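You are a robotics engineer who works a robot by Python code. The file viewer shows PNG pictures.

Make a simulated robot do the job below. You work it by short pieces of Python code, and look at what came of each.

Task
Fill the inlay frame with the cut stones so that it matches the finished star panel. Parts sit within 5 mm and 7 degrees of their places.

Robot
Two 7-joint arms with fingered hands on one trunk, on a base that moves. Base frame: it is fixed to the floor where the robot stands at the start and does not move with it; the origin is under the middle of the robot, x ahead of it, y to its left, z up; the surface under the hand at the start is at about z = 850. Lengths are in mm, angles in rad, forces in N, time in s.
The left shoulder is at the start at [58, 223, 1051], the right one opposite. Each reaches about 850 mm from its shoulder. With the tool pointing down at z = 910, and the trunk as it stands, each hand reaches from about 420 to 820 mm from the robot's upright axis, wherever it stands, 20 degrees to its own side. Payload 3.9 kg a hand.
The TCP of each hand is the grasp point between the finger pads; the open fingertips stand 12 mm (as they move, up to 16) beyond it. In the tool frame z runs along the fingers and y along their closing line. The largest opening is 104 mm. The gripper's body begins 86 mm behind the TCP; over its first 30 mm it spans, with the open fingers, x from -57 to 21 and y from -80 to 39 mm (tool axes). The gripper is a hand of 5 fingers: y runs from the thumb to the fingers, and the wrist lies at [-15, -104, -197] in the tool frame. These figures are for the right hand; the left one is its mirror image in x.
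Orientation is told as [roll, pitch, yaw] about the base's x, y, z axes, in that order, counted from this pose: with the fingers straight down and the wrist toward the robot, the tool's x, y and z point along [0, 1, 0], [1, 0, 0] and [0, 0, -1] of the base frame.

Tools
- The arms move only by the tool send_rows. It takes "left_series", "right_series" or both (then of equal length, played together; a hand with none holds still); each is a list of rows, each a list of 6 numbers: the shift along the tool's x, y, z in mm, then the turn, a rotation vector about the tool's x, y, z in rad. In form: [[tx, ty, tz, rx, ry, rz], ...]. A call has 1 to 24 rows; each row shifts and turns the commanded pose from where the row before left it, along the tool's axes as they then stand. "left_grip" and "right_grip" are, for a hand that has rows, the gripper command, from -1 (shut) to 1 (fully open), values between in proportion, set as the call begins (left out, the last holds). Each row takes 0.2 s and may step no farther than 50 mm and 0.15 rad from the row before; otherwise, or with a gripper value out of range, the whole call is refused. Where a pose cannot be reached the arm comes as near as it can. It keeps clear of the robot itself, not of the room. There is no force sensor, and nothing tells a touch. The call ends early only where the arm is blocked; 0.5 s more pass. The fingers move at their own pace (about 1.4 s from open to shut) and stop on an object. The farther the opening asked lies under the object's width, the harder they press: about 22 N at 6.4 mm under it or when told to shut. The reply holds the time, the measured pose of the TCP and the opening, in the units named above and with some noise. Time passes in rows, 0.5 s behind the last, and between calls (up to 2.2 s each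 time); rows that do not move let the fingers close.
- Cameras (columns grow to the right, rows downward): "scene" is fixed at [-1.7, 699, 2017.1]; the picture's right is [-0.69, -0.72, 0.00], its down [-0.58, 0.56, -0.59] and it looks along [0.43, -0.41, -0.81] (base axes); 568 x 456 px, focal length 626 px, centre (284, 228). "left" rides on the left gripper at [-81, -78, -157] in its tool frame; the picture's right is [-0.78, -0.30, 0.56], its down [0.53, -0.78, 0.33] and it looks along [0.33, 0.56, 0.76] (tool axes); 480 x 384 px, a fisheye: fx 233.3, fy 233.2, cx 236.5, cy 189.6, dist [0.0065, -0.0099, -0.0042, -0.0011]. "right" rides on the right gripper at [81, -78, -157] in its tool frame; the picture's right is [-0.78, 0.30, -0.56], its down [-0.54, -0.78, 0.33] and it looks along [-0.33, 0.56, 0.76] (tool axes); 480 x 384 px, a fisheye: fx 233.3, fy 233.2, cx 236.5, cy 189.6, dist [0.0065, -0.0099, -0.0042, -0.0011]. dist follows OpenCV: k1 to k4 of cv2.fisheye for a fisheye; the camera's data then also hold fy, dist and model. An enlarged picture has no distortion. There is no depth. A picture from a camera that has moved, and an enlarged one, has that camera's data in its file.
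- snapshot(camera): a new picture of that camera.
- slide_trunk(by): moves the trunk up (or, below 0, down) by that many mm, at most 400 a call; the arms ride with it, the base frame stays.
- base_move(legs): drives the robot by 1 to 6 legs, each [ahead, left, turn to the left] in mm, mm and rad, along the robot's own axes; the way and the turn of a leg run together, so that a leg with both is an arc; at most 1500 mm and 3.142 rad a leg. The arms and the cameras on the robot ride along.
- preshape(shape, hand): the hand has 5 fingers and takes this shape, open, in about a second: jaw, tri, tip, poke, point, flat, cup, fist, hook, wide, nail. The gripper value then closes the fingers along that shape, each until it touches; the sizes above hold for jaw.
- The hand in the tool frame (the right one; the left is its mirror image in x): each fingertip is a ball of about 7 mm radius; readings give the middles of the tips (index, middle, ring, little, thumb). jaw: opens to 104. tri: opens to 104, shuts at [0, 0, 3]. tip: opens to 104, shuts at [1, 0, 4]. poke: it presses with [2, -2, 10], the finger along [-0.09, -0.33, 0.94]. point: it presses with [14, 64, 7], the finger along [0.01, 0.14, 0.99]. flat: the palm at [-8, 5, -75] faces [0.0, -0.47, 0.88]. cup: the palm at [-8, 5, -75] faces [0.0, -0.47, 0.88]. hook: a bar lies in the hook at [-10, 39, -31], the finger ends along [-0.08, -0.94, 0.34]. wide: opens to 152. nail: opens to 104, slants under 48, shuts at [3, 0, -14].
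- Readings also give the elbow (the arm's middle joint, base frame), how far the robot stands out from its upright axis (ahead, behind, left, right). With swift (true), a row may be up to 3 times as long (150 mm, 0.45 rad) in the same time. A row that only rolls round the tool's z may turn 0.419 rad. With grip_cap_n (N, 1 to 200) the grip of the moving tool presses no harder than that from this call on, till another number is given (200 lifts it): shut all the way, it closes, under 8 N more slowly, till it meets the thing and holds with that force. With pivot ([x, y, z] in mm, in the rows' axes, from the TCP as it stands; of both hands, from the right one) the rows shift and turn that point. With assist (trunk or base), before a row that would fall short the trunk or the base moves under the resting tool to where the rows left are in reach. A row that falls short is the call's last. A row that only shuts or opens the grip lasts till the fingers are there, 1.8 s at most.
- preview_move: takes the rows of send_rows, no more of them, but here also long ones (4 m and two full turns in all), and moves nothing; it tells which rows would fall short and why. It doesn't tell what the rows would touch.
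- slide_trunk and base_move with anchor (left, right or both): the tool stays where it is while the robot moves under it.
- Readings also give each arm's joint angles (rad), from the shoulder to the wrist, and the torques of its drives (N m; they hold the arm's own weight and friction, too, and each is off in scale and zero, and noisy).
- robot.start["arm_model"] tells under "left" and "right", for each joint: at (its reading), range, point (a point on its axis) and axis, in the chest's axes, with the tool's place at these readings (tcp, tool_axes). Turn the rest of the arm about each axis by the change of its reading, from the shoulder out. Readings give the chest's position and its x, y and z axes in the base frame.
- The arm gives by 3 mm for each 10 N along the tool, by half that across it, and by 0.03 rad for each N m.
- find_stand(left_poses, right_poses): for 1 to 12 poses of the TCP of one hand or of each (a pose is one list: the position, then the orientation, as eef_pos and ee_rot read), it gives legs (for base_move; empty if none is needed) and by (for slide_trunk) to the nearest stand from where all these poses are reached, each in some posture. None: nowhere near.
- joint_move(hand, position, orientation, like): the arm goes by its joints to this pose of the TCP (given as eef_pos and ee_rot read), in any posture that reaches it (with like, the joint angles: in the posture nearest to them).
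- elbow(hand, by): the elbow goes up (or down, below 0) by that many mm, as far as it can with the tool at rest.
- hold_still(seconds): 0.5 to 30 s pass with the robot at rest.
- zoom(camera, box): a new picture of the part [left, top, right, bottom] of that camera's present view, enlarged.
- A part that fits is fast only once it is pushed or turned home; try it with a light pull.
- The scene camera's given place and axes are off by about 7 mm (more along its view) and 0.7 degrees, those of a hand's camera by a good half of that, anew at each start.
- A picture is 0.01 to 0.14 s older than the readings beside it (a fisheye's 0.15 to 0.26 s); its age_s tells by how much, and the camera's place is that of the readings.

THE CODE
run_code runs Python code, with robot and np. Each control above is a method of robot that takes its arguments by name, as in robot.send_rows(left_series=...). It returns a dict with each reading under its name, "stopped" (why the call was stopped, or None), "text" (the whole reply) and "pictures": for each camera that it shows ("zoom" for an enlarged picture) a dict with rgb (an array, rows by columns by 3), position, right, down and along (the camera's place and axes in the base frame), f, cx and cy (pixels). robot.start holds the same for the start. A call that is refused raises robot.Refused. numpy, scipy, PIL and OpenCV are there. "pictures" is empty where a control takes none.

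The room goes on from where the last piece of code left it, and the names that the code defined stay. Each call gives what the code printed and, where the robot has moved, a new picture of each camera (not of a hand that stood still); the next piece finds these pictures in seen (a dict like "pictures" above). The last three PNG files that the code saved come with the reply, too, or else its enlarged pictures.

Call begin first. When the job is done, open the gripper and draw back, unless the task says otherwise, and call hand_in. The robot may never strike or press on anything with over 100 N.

Request:
begin()

```text
The code runs in /workdir/runs/start0.
time: 0.0
left_eef_pos: [539.1, 273.3, 1156.7]
left_ee_rot: [-0.001, 0.002, -0.001]
left_opening: 103.7
left_shape: jaw
left_fingertips: [[-6.1, 58.7, 2.3], [11.7, 58.4, 3.9], [28.2, 59.9, -0.2], [43.0, 56.7, -18.5], [0.6, -58.9, 1.7]]
left_joint angles: [1.92, 0.693, -0.759, 1.508, 1.145, -2.014, 0.571]
left_joint torques: [13.2, -0.55, 5.1, 1.16, -0.41, 0.58, -0.13]
left_elbow: [311.0, 422.5, 1110.8]
right_eef_pos: [591.7, -142.4, 1123.6]
right_ee_rot: [0.0, 0.001, 0.0]
right_opening: 103.7
right_shape: jaw
right_fingertips: [[6.2, 57.5, 3.3], [-11.7, 59.0, 4.0], [-27.7, 59.0, 0.0], [-43.1, 56.8, -19.1], [0.2, -58.6, 2.1]]
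right_joint angles: [2.032, 0.476, -1.119, 1.388, -1.937, 1.78, -2.34]
right_joint torques: [17.68, -0.95, 4.75, 0.02, -0.38, -0.59, -0.12]
right_elbow: [340.5, -356.0, 1146.7]
trunk travel left (down, up): [-175.0, 216.0]
robot x, y, heading: [2.8, -1.1, 0.001]
stands out: [668.0, 423.0, 503.0, 436.0]
chest position: [21.0, -0.4, 1057.4]
chest axes: [[0.9856, -0.0001, -0.1691], [0.0, 1.0, -0.0006], [0.1691, 0.0005, 0.9856]]
at 0 s; pictures: scene, right, left
```

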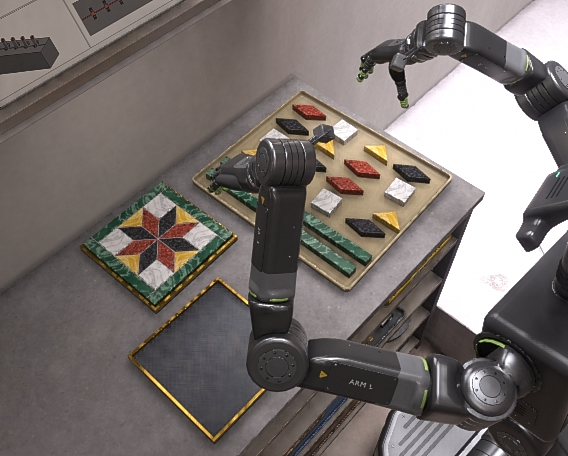

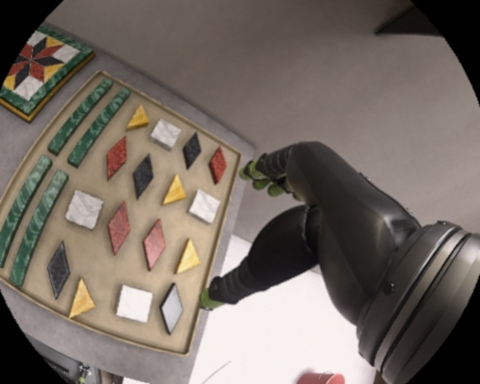

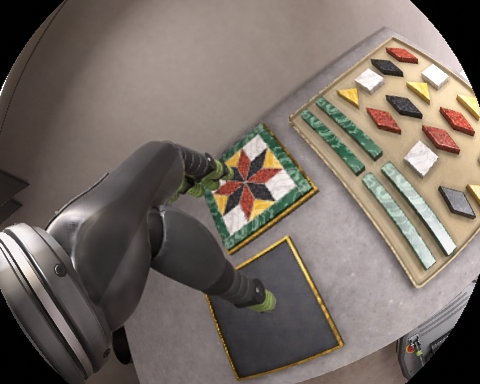

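```python
print(robot.start.keys())
for k,v in robot.start['pictures'].items():
    print(k,{a:(b if a!='rgb' else b.shape) for a,b in v.items()})
print(robot.start['arm_model'])
print(robot.start['text'])
z=robot.zoom(camera='scene',box=[70,170,250,320])
z2=robot.zoom(camera='scene',box=[180,80,470,310])
z3=robot.zoom(camera='scene',box=[110,265,330,450])
print({a:(b if a!='rgb' else b.shape) for a,b in z['pictures']['zoom'].items()})
print(z['text'])
```

```text
dict_keys(['stopped', 'text', 'time', 'left_eef_pos', 'left_ee_rot', 'left_opening', 'left_shape', 'left_fingertips', 'left_joint angles', 'left_joint torques', 'left_elbow', 'right_eef_pos', 'right_ee_rot', 'right_opening', 'right_shape', 'right_fingertips', 'right_joint angles', 'right_joint torques', 'right_elbow', 'trunk travel left (down, up)', 'robot x, y, heading', 'stands out', 'chest position', 'chest axes', 'pictures', 'arm_model'])
scene {'position': array([-1.7000e+00,  6.9900e+02,  2.0171e+03]), 'right': array([-0.6904, -0.7235,  0.    ]), 'down': array([-0.5834,  0.5567, -0.5913]), 'along': array([ 0.4278, -0.4082, -0.8065]), 'f': 626.4, 'cx': 284.0, 'cy': 228.0, 'age_s': 0.092, 'rgb': (456, 568, 3)}
right {'position': array([ 513.3,  -60. , 1281. ]), 'right': array([ 0.2968, -0.7757,  0.5571]), 'down': array([-0.7765, -0.5356, -0.332 ]), 'along': array([ 0.5558, -0.3341, -0.7612]), 'f': 233.3, 'cx': 236.5, 'cy': 189.6, 'fy': 233.2, 'dist': array([ 0.0065, -0.0099, -0.0042, -0.0011]), 'model': 'fisheye', 'age_s': 0.21, 'rgb': (384, 480, 3)}
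left {'position': array([ 462.7,  192.7, 1314.8]), 'right': array([-0.2965, -0.7768, -0.5556]), 'down': array([-0.7773,  0.5343, -0.3321]), 'along': array([ 0.5548,  0.3335, -0.7622]), 'f': 233.3, 'cx': 236.5, 'cy': 189.6, 'fy': 233.2, 'dist': array([ 0.0065, -0.0099, -0.0042, -0.0011]), 'model': 'fisheye', 'age_s': 0.224, 'rgb': (384, 480, 3)}
{'left': {'at': [1.91969, 0.69324, -0.75887, 1.50744, 1.14529, -2.01341, 0.57055], 'range': [[-1.15192, 2.96706], [-0.40143, 2.56563], [-2.56563, 2.56563], [0.03491, 2.51327], [-2.86234, 2.86234], [-2.00713, 2.00713], [-3.00197, 3.00197]], 'point': [[37.2, 153.0, 0.4], [37.2, 222.5, 0.4], [108.1, 285.3, 26.5], [277.0, 421.2, 103.9], [311.4, 387.4, 190.2], [354.2, 287.0, 364.5], [394.3, 287.0, 326.8]], 'axis': [[0.0001, -1.0, -0.0005], [-0.3443, -0.0005, 0.9388], [-0.7221, -0.639, -0.2652], [0.6724, -0.5578, -0.4866], [-0.2084, 0.4882, -0.8475], [-0.3694, -0.8417, -0.3939], [-0.7291, -0.0004, 0.6844]], 'slides': [False, False, False, False, False, False, False], 'tcp': [490.7, 272.1, 187.9], 'tool_axes': [[-0.0004, 1.0, 0.0002], [0.9854, 0.0003, 0.1704], [0.1704, 0.0002, -0.9854]]}, 'right': {'at': [2.03174, 0.4763, -1.11806, 1.38789, -1.93749, 1.77971, -2.34066], 'range': [[-1.15192, 2.96706], [-0.40143, 2.56563], [-2.56563, 2.56563], [0.03491, 2.51327], [-2.86234, 2.86234], [-2.00713, 2.00713], [-3.00197, 3.00197]], 'point': [[37.2, -154.1, 0.2], [37.2, -223.6, 0.2], [115.3, -268.7, 39.2], [301.1, -357.9, 141.8], [346.6, -301.9, 209.3], [411.3, -157.5, 340.6], [451.4, -157.5, 302.9]], 'axis': [[0.0001, -1.0, -0.0005], [0.4471, 0.0005, -0.8945], [0.795, -0.4586, 0.3971], [-0.5814, -0.3891, 0.7145], [0.3149, 0.7022, 0.6386], [-0.4919, 0.6961, -0.5229], [0.7288, 0.0006, -0.6848]], 'slides': [False, False, False, False, False, False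, False], 'tcp': [547.8, -142.3, 164.0], 'tool_axes': [[-0.0003, 1.0, 0.0006], [0.9855, 0.0002, 0.1699], [0.1699, 0.0006, -0.9855]]}}
time: 0.0
left_eef_pos: [539.1, 273.3, 1156.7]
left_ee_rot: [-0.001, 0.002, -0.001]
left_opening: 103.7
left_shape: jaw
left_fingertips: [[-6.1, 58.7, 2.3], [11.7, 58.4, 3.9], [28.2, 59.9, -0.2], [43.0, 56.7, -18.5], [0.6, -58.9, 1.7]]
left_joint angles: [1.92, 0.693, -0.759, 1.508, 1.145, -2.014, 0.571]
left_joint torques: [13.2, -0.55, 5.1, 1.16, -0.41, 0.58, -0.13]
left_elbow: [311.0, 422.5, 1110.8]
right_eef_pos: [591.7, -142.4, 1123.6]
right_ee_rot: [0.0, 0.001, 0.0]
right_opening: 103.7
right_shape: jaw
right_fingertips: [[6.2, 57.5, 3.3], [-11.7, 59.0, 4.0], [-27.7, 59.0, 0.0], [-43.1, 56.8, -19.1], [0.2, -58.6, 2.1]]
right_joint angles: [2.032, 0.476, -1.119, 1.388, -1.937, 1.78, -2.34]
right_joint torques: [17.68, -0.95, 4.75, 0.02, -0.38, -0.59, -0.12]
right_elbow: [340.5, -356.0, 1146.7]
trunk travel left (down, up): [-175.0, 216.0]
robot x, y, heading: [2.8, -1.1, 0.001]
stands out: [668.0, 423.0, 503.0, 436.0]
chest position: [21.0, -0.4, 1057.4]
chest axes: [[0.9856, -0.0001, -0.1691], [0.0, 1.0, -0.0006], [0.1691, 0.0005, 0.9856]]
{'position': array([-1.7000e+00,  6.9900e+02,  2.0171e+03]), 'right': array([-0.6904, -0.7235,  0.    ]), 'down': array([-0.5834,  0.5567, -0.5913]), 'along': array([ 0.4278, -0.4082, -0.8065]), 'f': 1904.3, 'cx': 661.0, 'cy': 176.3, 'age_s': 0.092, 'rgb': (456, 568, 3)}
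3.04 times; it has an f, cx and cy of its own
at 0 s; pictures: 002_zoom.png, 003_zoom.png, 004_zoom.png
```

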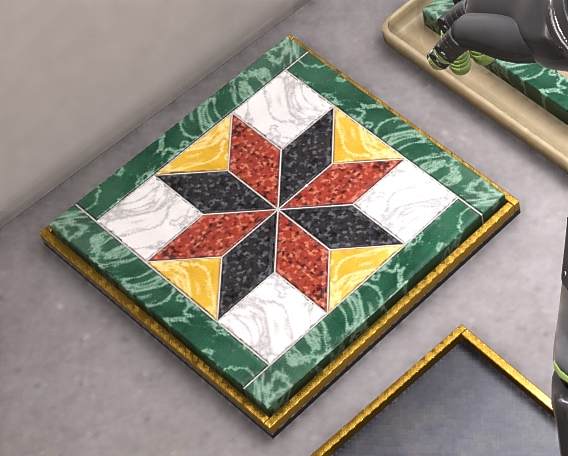

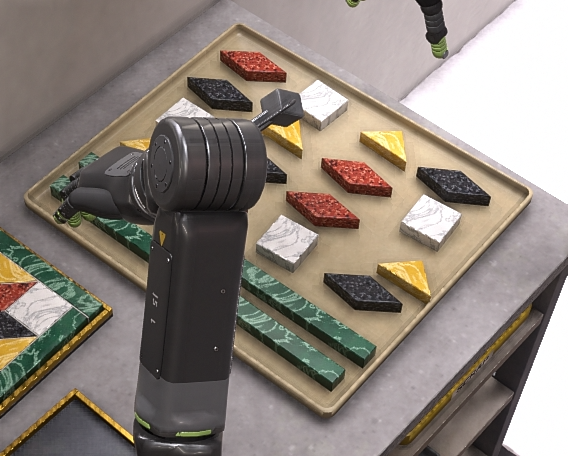

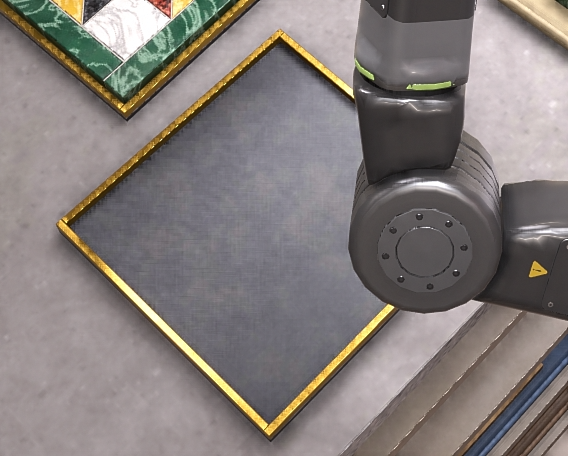

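```python
import cv2, time
from PIL import Image
from scipy.spatial.transform import Rotation as Rot
np.set_printoptions(precision=2,suppress=True,linewidth=160)
def camR(c):
    M=np.array([c['right'],c['down'],c['along']],float)
    U,S,Vt=np.linalg.svd(M); return U@Vt
def proj(c,P):
    P=np.asarray(P,float); Q=(P-c['position'])@camR(c).T
    x=Q[...,0]/Q[...,2]; y=Q[...,1]/Q[...,2]
    if c.get('model')=='fisheye':
        r=np.sqrt(Q[...,0]**2+Q[...,1]**2)+1e-12
        th=np.arctan2(r,Q[...,2]); k=c['dist']
        td=th*(1+k[0]*th**2+k[1]*th**4+k[2]*th**6+k[3]*th**8)
        x=Q[...,0]/r*td; y=Q[...,1]/r*td
    return np.stack([c['f']*x+c['cx'],c.get('fy',c['f'])*y+c['cy']],-1)
def ray(c,uv):
    uv=np.asarray(uv,float)
    x=(uv[...,0]-c['cx'])/c['f']; y=(uv[...,1]-c['cy'])/c.get('fy',c['f'])
    if c.get('model')=='fisheye':
        td=np.sqrt(x*x+y*y)+1e-12; th=td.copy(); k=c['dist']
        for i in range(20): th=td/(1+k[0]*th**2+k[1]*th**4+k[2]*th**6+k[3]*th**8)
        d=np.stack([x/td*np.sin(th),y/td*np.sin(th),np.cos(th)],-1)
    else:
        d=np.stack([x,y,np.ones_like(x)],-1); d/=np.linalg.norm(d,axis=-1,keepdims=True)
    return d@camR(c)
def hit(c,uv,z):
    d=ray(c,uv); t=(z-c['position'][2])/d[...,2]
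    return c['position']+d*t[...,None]
def top(c,x0,x1,y0,y1,z,s=2.0,grid=50):
    # picture: up=+x, left=+y
    xs=x1-(np.arange(int((x1-x0)*s))+.5)/s; ys=y1-(np.arange(int((y1-y0)*s))+.5)/s
    X,Y=np.meshgrid(xs,ys,indexing='ij')
    uv=proj(c,np.stack([X,Y,np.full_like(X,z)],-1)).astype(np.float32)-0.5
    im=cv2.remap(np.ascontiguousarray(c['rgb']),uv[...,0],uv[...,1],cv2.INTER_CUBIC)
    if grid:
        for x in np.arange(np.ceil(x0/grid)*grid,x1,grid):
            r=int((x1-x)*s); cv2.line(im,(0,r),(8,r),(0,255,255),1); cv2.putText(im,str(int(x)),(9,r+4),0,0.35,(0,255,255),1)
            for y in np.arange(np.ceil(y0/grid)*grid,y1,grid):
                cv2.circle(im,(int((y1-y)*s),r),1,(0,255,255),-1)
        for y in np.arange(np.ceil(y0/grid)*grid,y1,grid):
            q=int((y1-y)*s); cv2.line(im,(q,0),(q,8),(0,255,255),1); cv2.putText(im,str(int(y)),(q-10,20),0,0.35,(0,255,255),1)
    return im
def save(im,n): Image.fromarray(im).save(n)
P=robot.start['pictures']
save(top(P['scene'],300,950,-300,600,850,1.2),'a.png')
save(top(P['left'],300,950,-300,600,850,1.2),'b.png')
save(top(P['right'],300,950,-300,600,850,1.2),'c.png')
```

```text
at 0 s; pictures: a.png, b.png, c.png
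```

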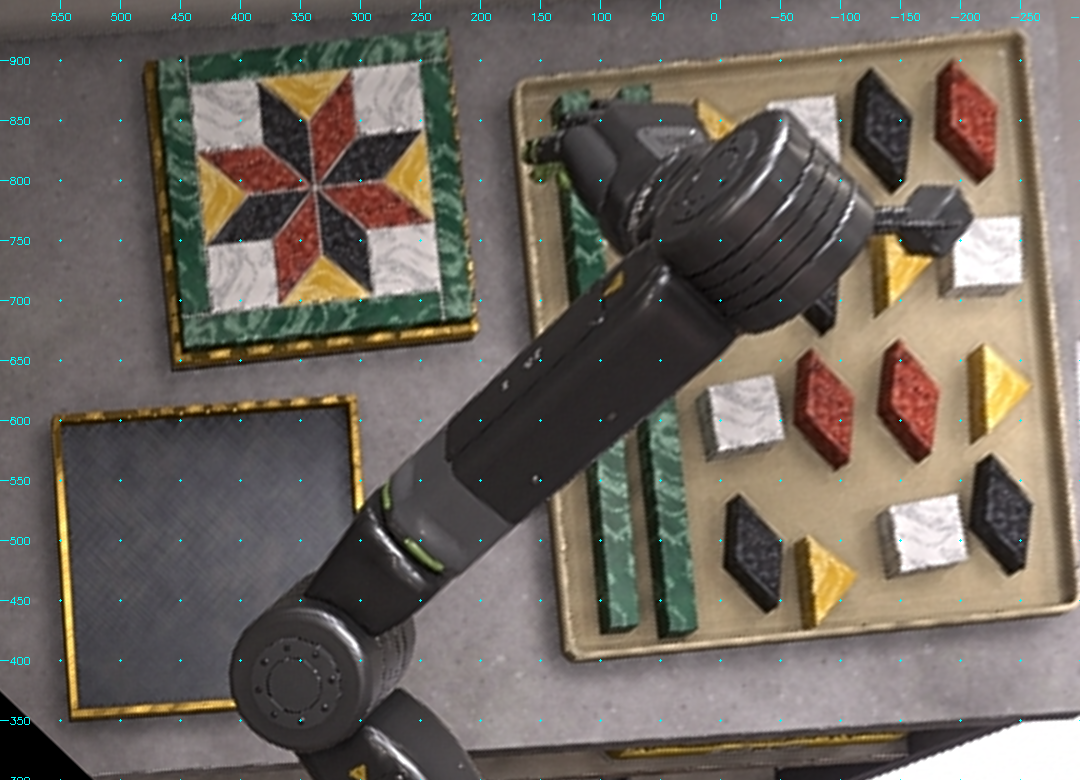

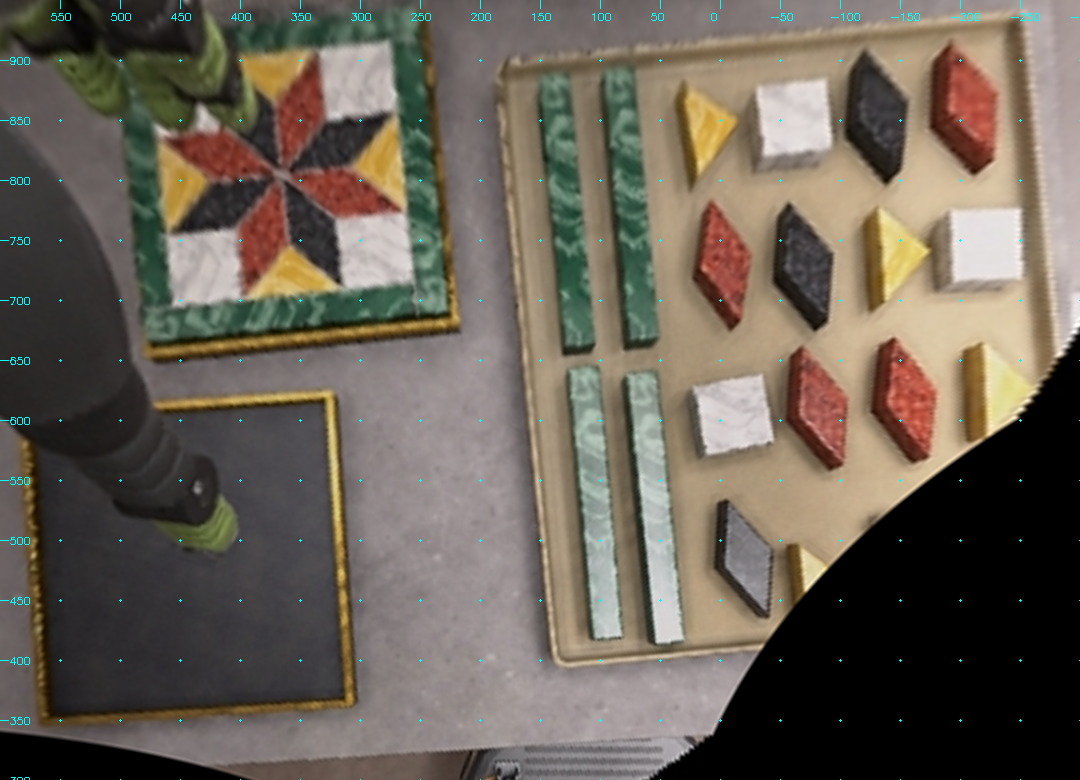

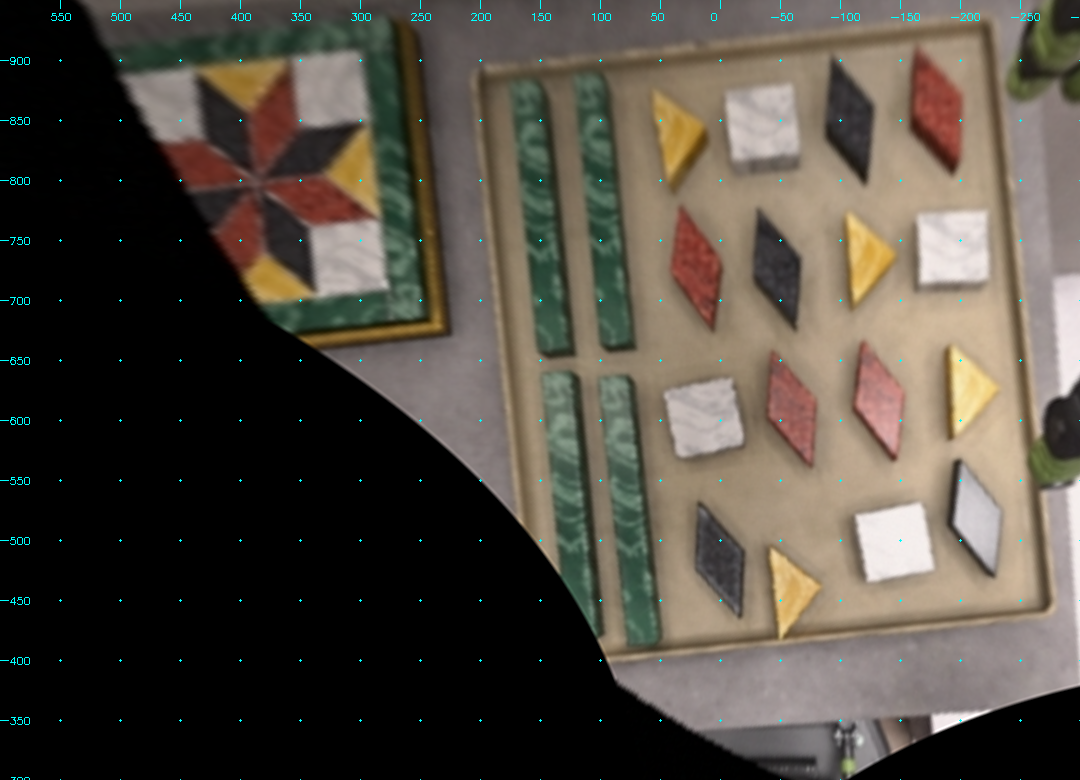

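```python
r=robot.snapshot(camera='left'); print(r.keys(), r['text'])
A=[]
for i in range(6):
    r=robot.hold_still(seconds=0.5); A.append(np.r_[r['left_eef_pos'],np.array(r['left_ee_rot'])*1000,r['robot x, y, heading']])
print(np.array(A))
for i in range(4):
    c=robot.snapshot(camera='left')['pictures']['left']; print(c['position'],c['along']*1000,c['right']*1000)
z=robot.zoom(camera='left',box=[200,115,330,260])
print({a:(b if a!='rgb' else b.shape) for a,b in z['pictures']['zoom'].items()})
z=robot.zoom(camera='scene',box=[115,245,210,321])
z=robot.zoom(camera='scene',box=[330,190,425,266])
```

```text
dict_keys(['stopped', 'text', 'taken', 'pictures']) taken
[[ 539.6  273.3 1156.5   -3.     2.    -1.     2.8   -1.1    0. ]
 [ 539.6  273.2 1156.4   -3.     2.    -1.     2.8   -1.1    0. ]
 [ 539.6  273.2 1156.5   -3.     2.    -1.     2.8   -1.1    0. ]
 [ 539.6  273.2 1156.5   -3.     2.    -1.     2.8   -1.1    0. ]
 [ 539.6  273.2 1156.5   -3.     2.    -1.     2.8   -1.1    0. ]
 [ 539.6  273.2 1156.5   -3.     2.    -1.     2.8   -1.1    0. ]]
[ 463.1  192.1 1315. ] [ 553.   333.2 -763.6] [-297.2 -777.3 -554.5]
[ 463.1  192.1 1315. ] [ 553.   333.2 -763.6] [-297.2 -777.3 -554.5]
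[ 463.1  192.1 1315. ] [ 553.   333.2 -763.6] [-297.2 -777.3 -554.5]
[ 463.1  192.1 1315. ] [ 553.   333.2 -763.6] [-297.2 -777.3 -554.5]
{'position': array([ 463.1,  192.1, 1315. ]), 'right': array([-0.3 , -0.78, -0.55]), 'down': array([-0.78,  0.53, -0.33]), 'along': array([ 0.55,  0.33, -0.76]), 'f': 705.3, 'cx': 142.3, 'cy': 247.4, 'age_s': 0.244, 'rgb': (480, 480, 3)}
at 3 s; pictures: scene, 016_zoom.png, 017_zoom.png, 018_zoom.png
```

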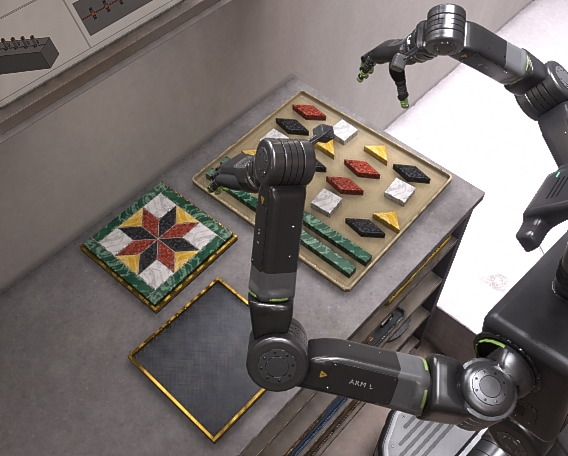

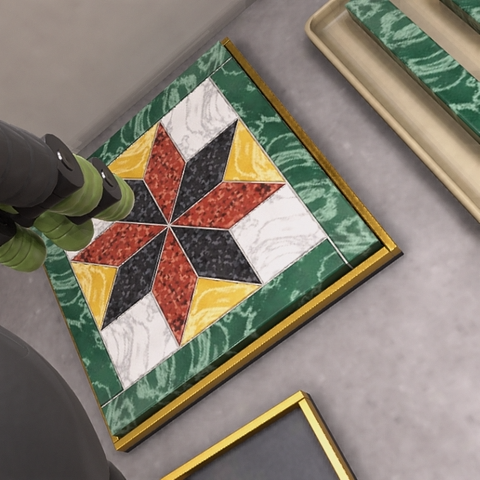

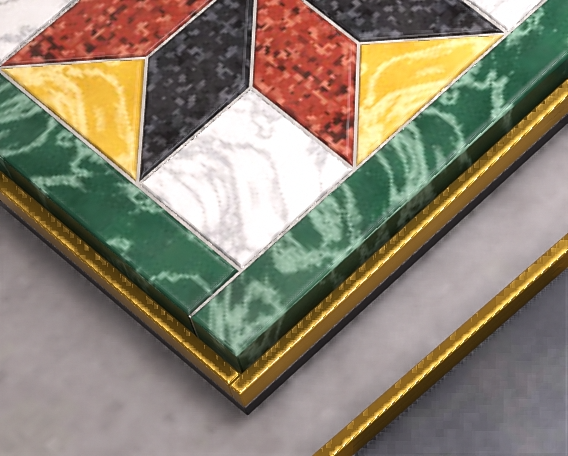

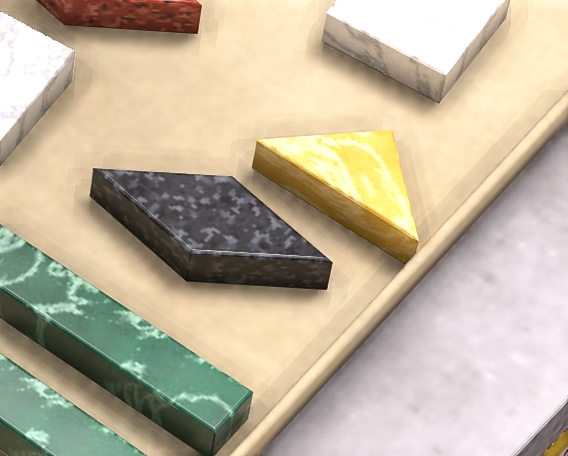

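```python
R0=np.array([[0,1,0],[1,0,0],[0,0,-1]],float).T
def rpy2R(e): return Rot.from_euler('xyz',e).as_matrix()@R0
def R2rpy(R): return Rot.from_matrix(R@R0.T).as_euler('xyz')
def yawR(deg,pitch=0,roll=0): return rpy2R(np.radians([roll,pitch,deg]))
S={'r':robot.hold_still(seconds=0.5)}
def upd(r):
    if 'left_eef_pos' in r: S['r']=r
    if r.get('stopped'): print('STOPPED',r['stopped'])
    return r
def pose(h): r=S['r']; return np.array(r[h+'_eef_pos'],float),rpy2R(r[h+'_ee_rot'])
AM=robot.start['arm_model']
def fk(h,q):
    m=AM[h]; T=np.eye(4); pts=[];axs=[]
    for i in range(7):
        a=np.array(m['axis'][i]);a/=np.linalg.norm(a);p=np.array(m['point'][i])
        pts.append(T[:3,:3]@p+T[:3,3]); axs.append(T[:3,:3]@a)
        R=Rot.from_rotvec(a*(q[i]-m['at'][i])).as_matrix()
        X=np.eye(4);X[:3,:3]=R;X[:3,3]=p-R@p; T=T@X
    return T[:3,:3]@np.array(m['tcp'])+T[:3,3],T[:3,:3]@np.array(m['tool_axes']).T,np.array(pts),np.array(axs)
def chest(): r=S['r']; return np.array(r['chest position']),np.array(r['chest axes']).T
def ik(h,p,R,q0,ch=None,margin=0.05,it=60):
    cp,cR=ch or chest(); pl=cR.T@(p-cp); Rl=cR.T@R
    rg=np.array(AM[h]['range']); lo=rg[:,0]+margin; hi=rg[:,1]-margin
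    q=np.clip(np.array(q0,float),lo,hi)
    for k in range(it):
        pp,RR,pts,axs=fk(h,q)
        e=np.r_[(pl-pp)/300,Rot.from_matrix(Rl@RR.T).as_rotvec()]
        if np.linalg.norm(e)<1e-3: return q,0
        J=np.r_[np.cross(axs,pp-pts).T/300,axs.T]
        w=np.ones(7)
        for _ in range(3):
            Jw=J*w; dq=w*(Jw.T@np.linalg.solve(Jw@Jw.T+1e-3*np.eye(6),e))
            bad=((q<=lo+1e-6)&(dq<0))|((q>=hi-1e-6)&(dq>0))
            if not bad.any(): break
            w[bad]=0
        dq*=min(1,0.4/(np.abs(dq).max()+1e-9)); q=np.clip(q+dq,lo,hi)
    return q,np.linalg.norm(e)
cp,cR=chest()
for h in ['left','right']:
    p,R,pts,_=fk(h,S['r'][h+'_joint angles']); print(cR@p+cp,S['r'][h+'_eef_pos']); print(pts@cR.T+cp)
def rows_to(p0,Ra,p1,Rb,step=45,ang=0.14,nmin=1):
    rv=Rot.from_matrix(Ra.T@Rb).as_rotvec()
    n=int(max(nmin,np.ceil(np.linalg.norm(p1-p0)/step),np.ceil(np.linalg.norm(rv)/ang)))
    rows=[];R=Ra
    for i in range(n):
        rows.append([float(x) for x in np.r_[R.T@((p1-p0)/n),rv/n]]); R=R@Rot.from_rotvec(rv/n).as_matrix()
    return rows
p,R=pose('left')
for tgt,yw in [((485,425,950),0),((485,425,880),-90),((485,425,880),90),((850,100,880),-90)]:
    r=robot.preview_move(left_series=rows_to(p,R,np.array(tgt,float),yawR(yw))); print(tgt,yw,r['text'])
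print(r.keys())
```

```text
[ 537.03  272.11 1159.57] [539.6, 273.2, 1156.5]
[[  57.73  152.6  1051.41]
 [  57.73  222.1  1051.37]
 [ 132.04  284.88 1065.09]
 [ 311.61  420.76 1112.8 ]
 [ 360.3   387.24 1192.04]
 [ 432.42  287.35 1356.71]
 [ 465.55  287.28 1312.76]]
[ 588.37 -142.33 1126.28] [591.8, -140.7, 1124.3]
[[  57.7  -154.5  1051.4 ]
 [  57.7  -224.   1051.44]
 [ 141.27 -269.07 1076.73]
 [ 341.76 -358.16 1146.53]
 [ 397.96 -302.   1205.26]
 [ 483.76 -157.29 1323.47]
 [ 516.9  -157.34 1279.52]]
(485, 425, 950) 0 every row is in reach
left fingertips at the last pose, as now bent (base frame): [[542.0, 419.0, 949.0], [543.0, 436.0, 948.0], [544.0, 453.0, 952.0], [541.0, 468.0, 971.0], [425.0, 425.0, 950.0]]
(485, 425, 880) -90 every row is in reach
left fingertips at the last pose, as now bent (base frame): [[478.0, 367.0, 879.0], [495.0, 366.0, 878.0], [512.0, 365.0, 882.0], [527.0, 368.0, 901.0], [484.0, 484.0, 880.0]]
(485, 425, 880) 90 every row is in reach
left fingertips at the last pose, as now bent (base frame): [[490.0, 483.0, 879.0], [473.0, 484.0, 878.0], [456.0, 485.0, 882.0], [441.0, 482.0, 901.0], [484.0, 366.0, 880.0]]
(850, 100, 880) -90 left hand would fall short: row 8, 9, 10, 11, 12 (row 8: the arm is stretched; short by 33.0 mm and 0.105 rad; no clear posture reaches the last pose from here; it does with the base 200.0 mm ahead and 0.0 to the left and the trunk moved by -150.0; with assist the robot looks for a place from which the rows are in reach)
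left fingertips at the last pose, as now bent (base frame): [[843.0, 43.0, 879.0], [860.0, 42.0, 878.0], [877.0, 41.0, 882.0], [892.0, 44.0, 901.0], [849.0, 160.0, 880.0]]
dict_keys(['stopped', 'text', 'left hand would fall short', 'left fingertips at the last pose, as now bent (base frame)', 'pictures'])
at 4 s; pictures: scene
```

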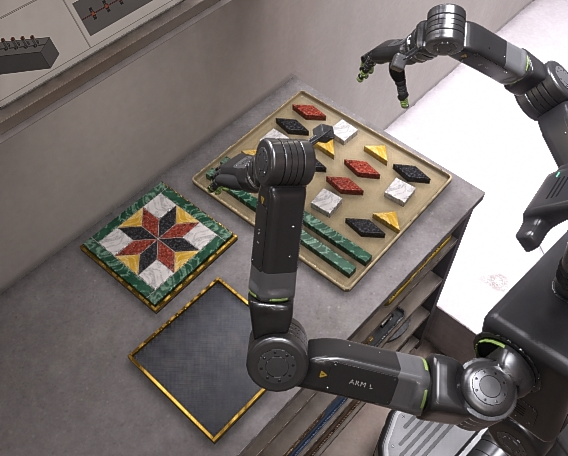

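```python
CMD={}
def go(h,p=None,R=None,step=45,ang=0.14,nmin=1,grip=None,check=True,fromcmd=False,**kw):
    p0,Ra=CMD[h] if (fromcmd and h in CMD) else pose(h)
    p=p0 if p is None else np.array(p,float); R=Ra if R is None else R
    rows=rows_to(p0,Ra,p,R,step,ang,nmin)
    if check and len(rows)<=24:
        pr=robot.preview_move(**{h+'_series':rows})
        if 'every row is in reach' not in pr['text']: raise RuntimeError(pr['text'])
    for i in range(0,len(rows),24):
        a={h+'_series':rows[i:i+24]}
        if grip is not None: a[h+'_grip']=grip
        r=upd(robot.send_rows(**a,**kw))
        if r['stopped']: raise RuntimeError(r['text'])
    CMD[h]=(p,R)
    return r
def still(t=0.5): return upd(robot.hold_still(seconds=t))
def snap(cam):
    c=robot.snapshot(camera=cam)['pictures'][cam]; c['cam']=cam; c['r']=S['r']; return c
def look(cam,Pw,half,full=None):
    c=full or snap(cam); Pw=np.array(Pw,float)
    uv=proj(c,Pw); d=np.linalg.norm(Pw-c['position']); hp=half/d*c['f']
    H,W=c['rgb'].shape[:2]
    box=[max(0,uv[0]-hp),max(0,uv[1]-hp),min(W,uv[0]+hp),min(H,uv[1]+hp)]
    z=robot.zoom(camera=cam,box=[int(round(b)) for b in box])['pictures']['zoom']; z['cam']=cam; z['r']=S['r']; return z
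CAL=[]
PAN=np.array([775,345,872.])
def calview(h):
    still(); f=snap(h); z=look(h,PAN,125,f); CAL.append((f,z)); print(len(CAL),pose(h)[0],np.degrees(S['r'][h+'_ee_rot']),S['r']['chest position'],S['r'][h+'_joint angles'])
calview('left')
for p,yw,pt in [((640,330,1050),0,0),((680,400,980),-20,0),((640,420,1000),-50,0),((620,460,1020),-80,0),((650,330,960),10,0),((560,420,1020),30,0),((600,400,1050),-30,-20)]:
    try:
        go('left',p,yawR(yw,pt)); calview('left')
    except RuntimeError as e: print(p,yw,str(e)[:200])
def sheet(ims,n=4,w=400):
    ims=[cv2.resize(i,(w,w*i.shape[0]//i.shape[1]),interpolation=cv2.INTER_AREA) for i in ims]
    H=max(i.shape[0] for i in ims); out=np.zeros((H*((len(ims)+n-1)//n),w*n,3),np.uint8)
    for k,i in enumerate(ims): out[k//n*H:k//n*H+i.shape[0],k%n*w:k%n*w+w]=i
    return out
save(sheet([z['rgb'] for f,z in CAL]),'a.png')
```

```text
1 [ 539.6  273.2 1156.5] [-0.17  0.11 -0.06] [21.0, -0.4, 1057.4] [1.92, 0.693, -0.759, 1.504, 1.145, -2.012, 0.569]
2 [ 637.3  331.1 1049.8] [ 0.17  0.17 -0.06] [21.4, -0.2, 1057.2] [1.785, 0.773, -0.951, 1.297, 1.121, -1.613, 0.379]
3 [681.1 398.8 981.5] [  0.    -0.11 -19.77] [21.5, 0.0, 1057.2] [1.696, 0.745, -0.887, 0.885, 1.292, -1.421, -0.3]
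4 [ 640.5  420.8 1001. ] [  0.    -0.4  -49.85] [21.4, 0.9, 1055.6] [1.798, 0.703, -0.813, 0.593, 1.471, -1.682, -0.958]
(620, 460, 1020) -80 left hand would fall short: row 2, 3, 4 (row 2: the arm is stretched; short by 11.0 mm and 0.122 rad; no clear posture reaches the last pose from here; it does with the base 71.0 mm ahead and 71.0 to 
5 [651.1 329.7 960.3] [0.23 0.17 9.45] [19.7, 0.9, 1059.0] [1.593, 0.803, -0.983, 1.408, 0.977, -1.511, 0.613]
6 [ 558.6  420.2 1018.4] [ 0.34 -0.17 30.42] [20.2, 2.1, 1057.7] [1.644, 1.038, -0.901, 1.637, 0.965, -1.796, 0.862]
7 [ 599.3  400.2 1051.1] [ -0.11 -20.28 -29.91] [20.3, 2.3, 1057.7] [1.478, 1.112, -0.667, 1.396, 1.635, -1.251, -0.323]
at 17 s; pictures: scene, left, a.png
```

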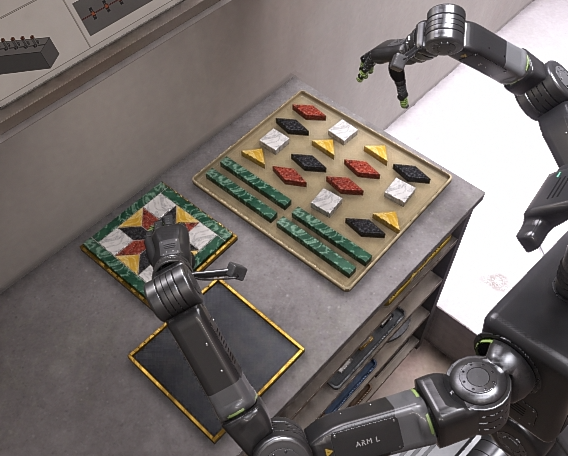

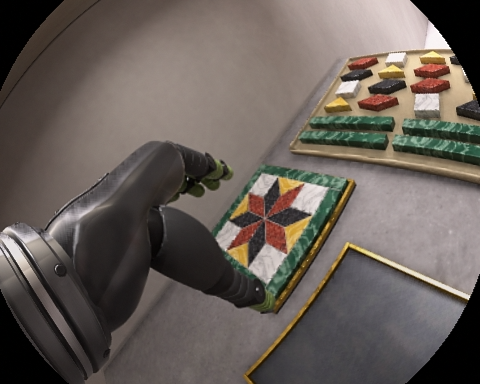

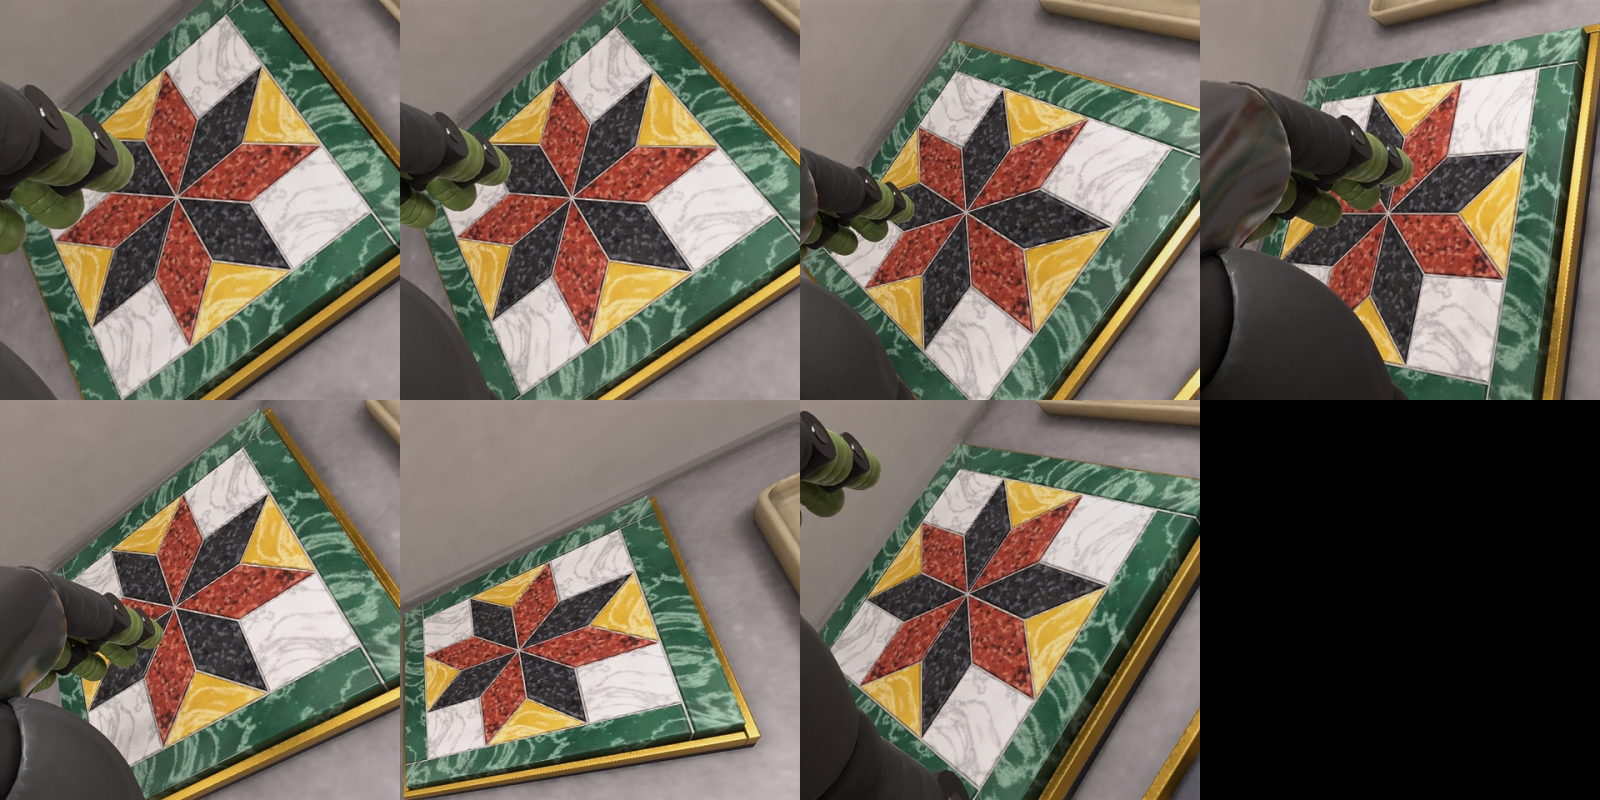

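```python
for p,yw,pt in [((540,450,1000),-60,0),((520,430,1000),-90,0),((560,330,1000),-90,0),((560,380,960),-30,0),((600,400,960),30,0),((560,450,960),60,0),((520,480,960),85,0),((500,480,1000),20,0)]:
    try:
        go('left',p,yawR(yw,pt)); calview('left')
    except RuntimeError as e: print(p,yw,str(e)[:200])
save(sheet([z['rgb'] for f,z in CAL[7:]]),'a.png')
save(sheet([f['rgb'] for f,z in CAL[7:]]),'b.png')
```

```text
8 [ 539.   449.2 1001.2] [ -0.29  -0.06 -60.33] [20.0, 1.7, 1058.6] [1.62, 1.012, -0.75, 1.044, 1.71, -1.813, -0.934]
9 [521.  429.8 999.9] [  0.29  -0.11 -89.9 ] [20.0, 0.4, 1059.8] [1.756, 0.934, -0.977, 0.887, 1.888, -2.016, -1.381]
10 [560.5 328.4 999.5] [ -0.11   0.06 -89.73] [20.8, 0.8, 1055.2] [1.766, 0.791, -1.016, 0.981, 1.918, -1.881, -1.183]
11 [560.2 381.2 957.9] [  0.17   0.23 -30.25] [21.2, 1.2, 1056.2] [1.611, 1.159, -1.042, 1.52, 1.609, -1.344, -0.188]
12 [599.6 401.8 961.4] [-0.23  0.   29.91] [21.7, 1.7, 1057.1] [1.695, 1.011, -1.161, 1.567, 0.986, -1.59, 0.96]
13 [559.  450.6 960.3] [ 0.23 -0.17 60.22] [21.3, 1.6, 1055.6] [1.731, 1.042, -1.21, 1.597, 0.888, -1.871, 1.375]
14 [521.  477.5 960.3] [ 0.23  0.17 84.8 ] [23.2, 1.8, 1053.7] [1.958, 1.072, -1.511, 1.571, 1.021, -2.021, 1.759]
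15 [499.7 480.6 998.2] [-0.11 -0.17 20.34] [17.7, 1.6, 1062.3] [1.918, 1.395, -1.33, 1.751, 1.265, -1.477, 0.67]
at 33 s; pictures: scene, left, a.png, b.png
```

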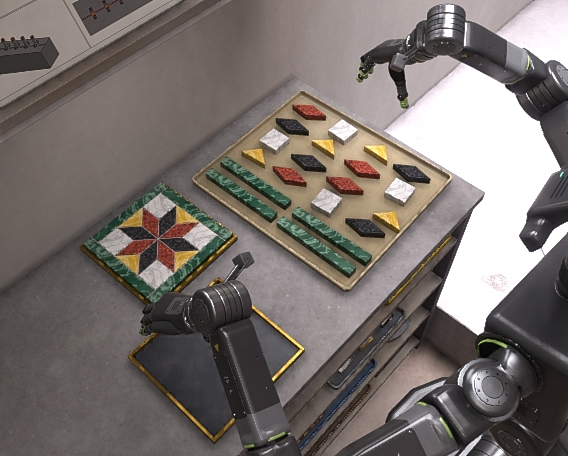

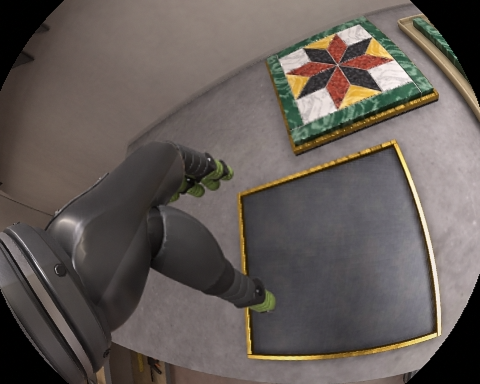

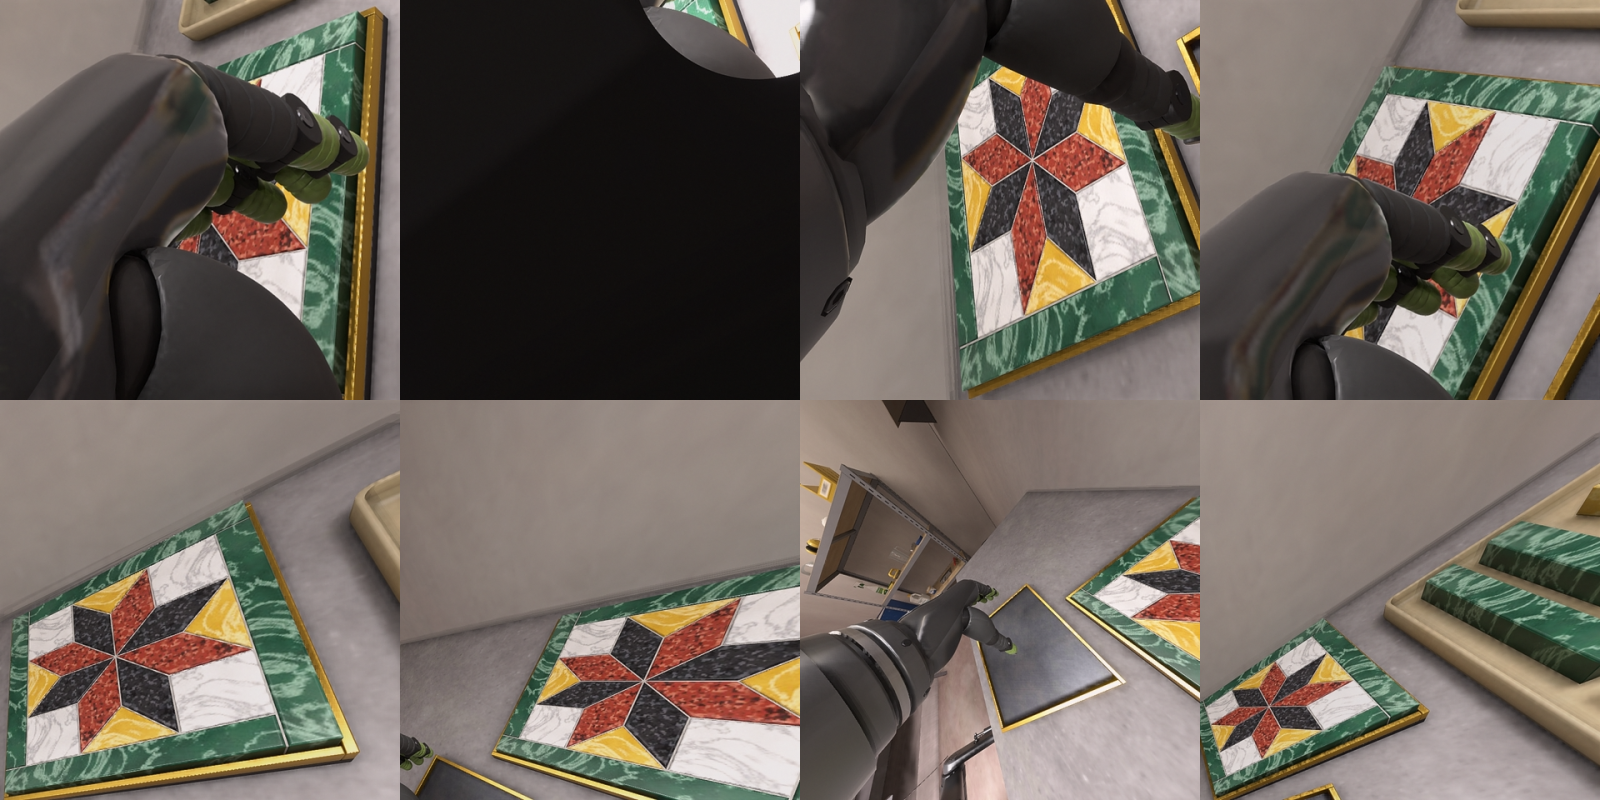

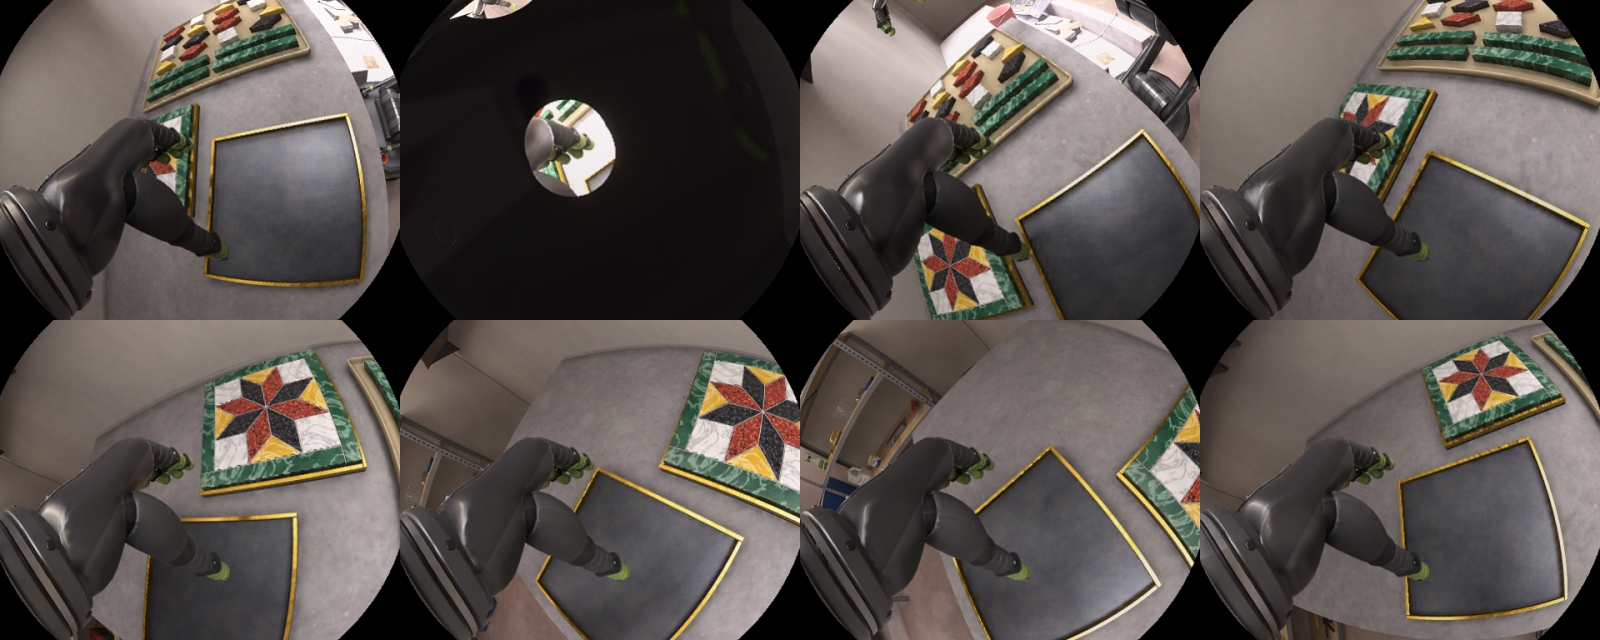

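```python
from scipy.optimize import least_squares
sz=robot.zoom(camera='scene',box=[70,170,250,320])['pictures']['zoom']; sz['cam']='scene'
sift=cv2.SIFT_create(4000,contrastThreshold=0.02)
BX=(620,930,190,500); ZP=878; SC=2.5
def rect_pts(pts,bx=BX,s=SC,z=ZP): # rectified px -> world
    return np.c_[bx[1]-(pts[:,1]+.5)/s,bx[3]-(pts[:,0]+.5)/s,np.full(len(pts),z)]
def feats(c):
    im=top(c,*BX,ZP,SC,0); g=cv2.cvtColor(im,cv2.COLOR_RGB2GRAY)
    g=cv2.GaussianBlur(g,(0,0),1.0)
    k,d=sift.detectAndCompute(g,None); return np.array([x.pt for x in k]),d,im
views=[sz]+[z for f,z in CAL]
FE=[feats(c) for c in views]
bf=cv2.BFMatcher()
MAT=[]
for i in range(len(views)):
    row=[]
    for j in range(i+1,len(views)):
        if FE[i][1] is None or FE[j][1] is None or len(FE[j][0])<5 or len(FE[i][0])<5: row.append(0);continue
        m=[a for a,b in bf.knnMatch(FE[i][1],FE[j][1],k=2) if a.distance<0.75*b.distance]
        a=np.array([FE[i][0][x.queryIdx] for x in m]);b=np.array([FE[j][0][x.trainIdx] for x in m])
        if len(m)<15: row.append(0);continue
        ok=np.linalg.norm(a-b,axis=1)<40*SC
        a,b=a[ok],b[ok]
        if len(a)<15: row.append(0);continue
        H,inl=cv2.findHomography(a,b,cv2.RANSAC,1.2); inl=inl[:,0]>0
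        if inl.sum()<15: row.append(0);continue
        a,b=a[inl],b[inl]; sel=np.random.permutation(len(a))[:60]
        MAT.append((i,j,proj(views[i],rect_pts(a[sel])),proj(views[j],rect_pts(b[sel])))); row.append(int(inl.sum()))
    print(i,row)
save(sheet([f[2] for f in FE],4,380),'a.png')
```

```text
0 [1019, 1110, 1144, 886, 891, 1251, 1172, 281, 0, 1078, 586, 1135, 893, 249, 510]
1 [1691, 1270, 872, 1302, 1403, 1194, 220, 0, 854, 599, 1400, 1021, 271, 439]
2 [1456, 895, 1411, 1484, 1195, 207, 0, 913, 593, 1545, 1056, 279, 440]
3 [1062, 1110, 1395, 1394, 253, 0, 1048, 646, 1361, 1132, 280, 450]
4 [673, 891, 1103, 365, 0, 716, 509, 892, 644, 229, 424]
5 [1280, 969, 189, 0, 665, 599, 1348, 872, 153, 366]
6 [1414, 278, 0, 1121, 715, 1936, 1391, 320, 554]
7 [323, 0, 1308, 855, 1345, 1059, 255, 625]
8 [0, 168, 185, 229, 123, 79, 144]
9 [0, 0, 0, 0, 0, 0]
10 [367, 1026, 970, 279, 349]
11 [684, 348, 31, 384]
12 [1351, 322, 530]
13 [388, 409]
14 [141]
15 []
at 33 s; pictures: a.png
```

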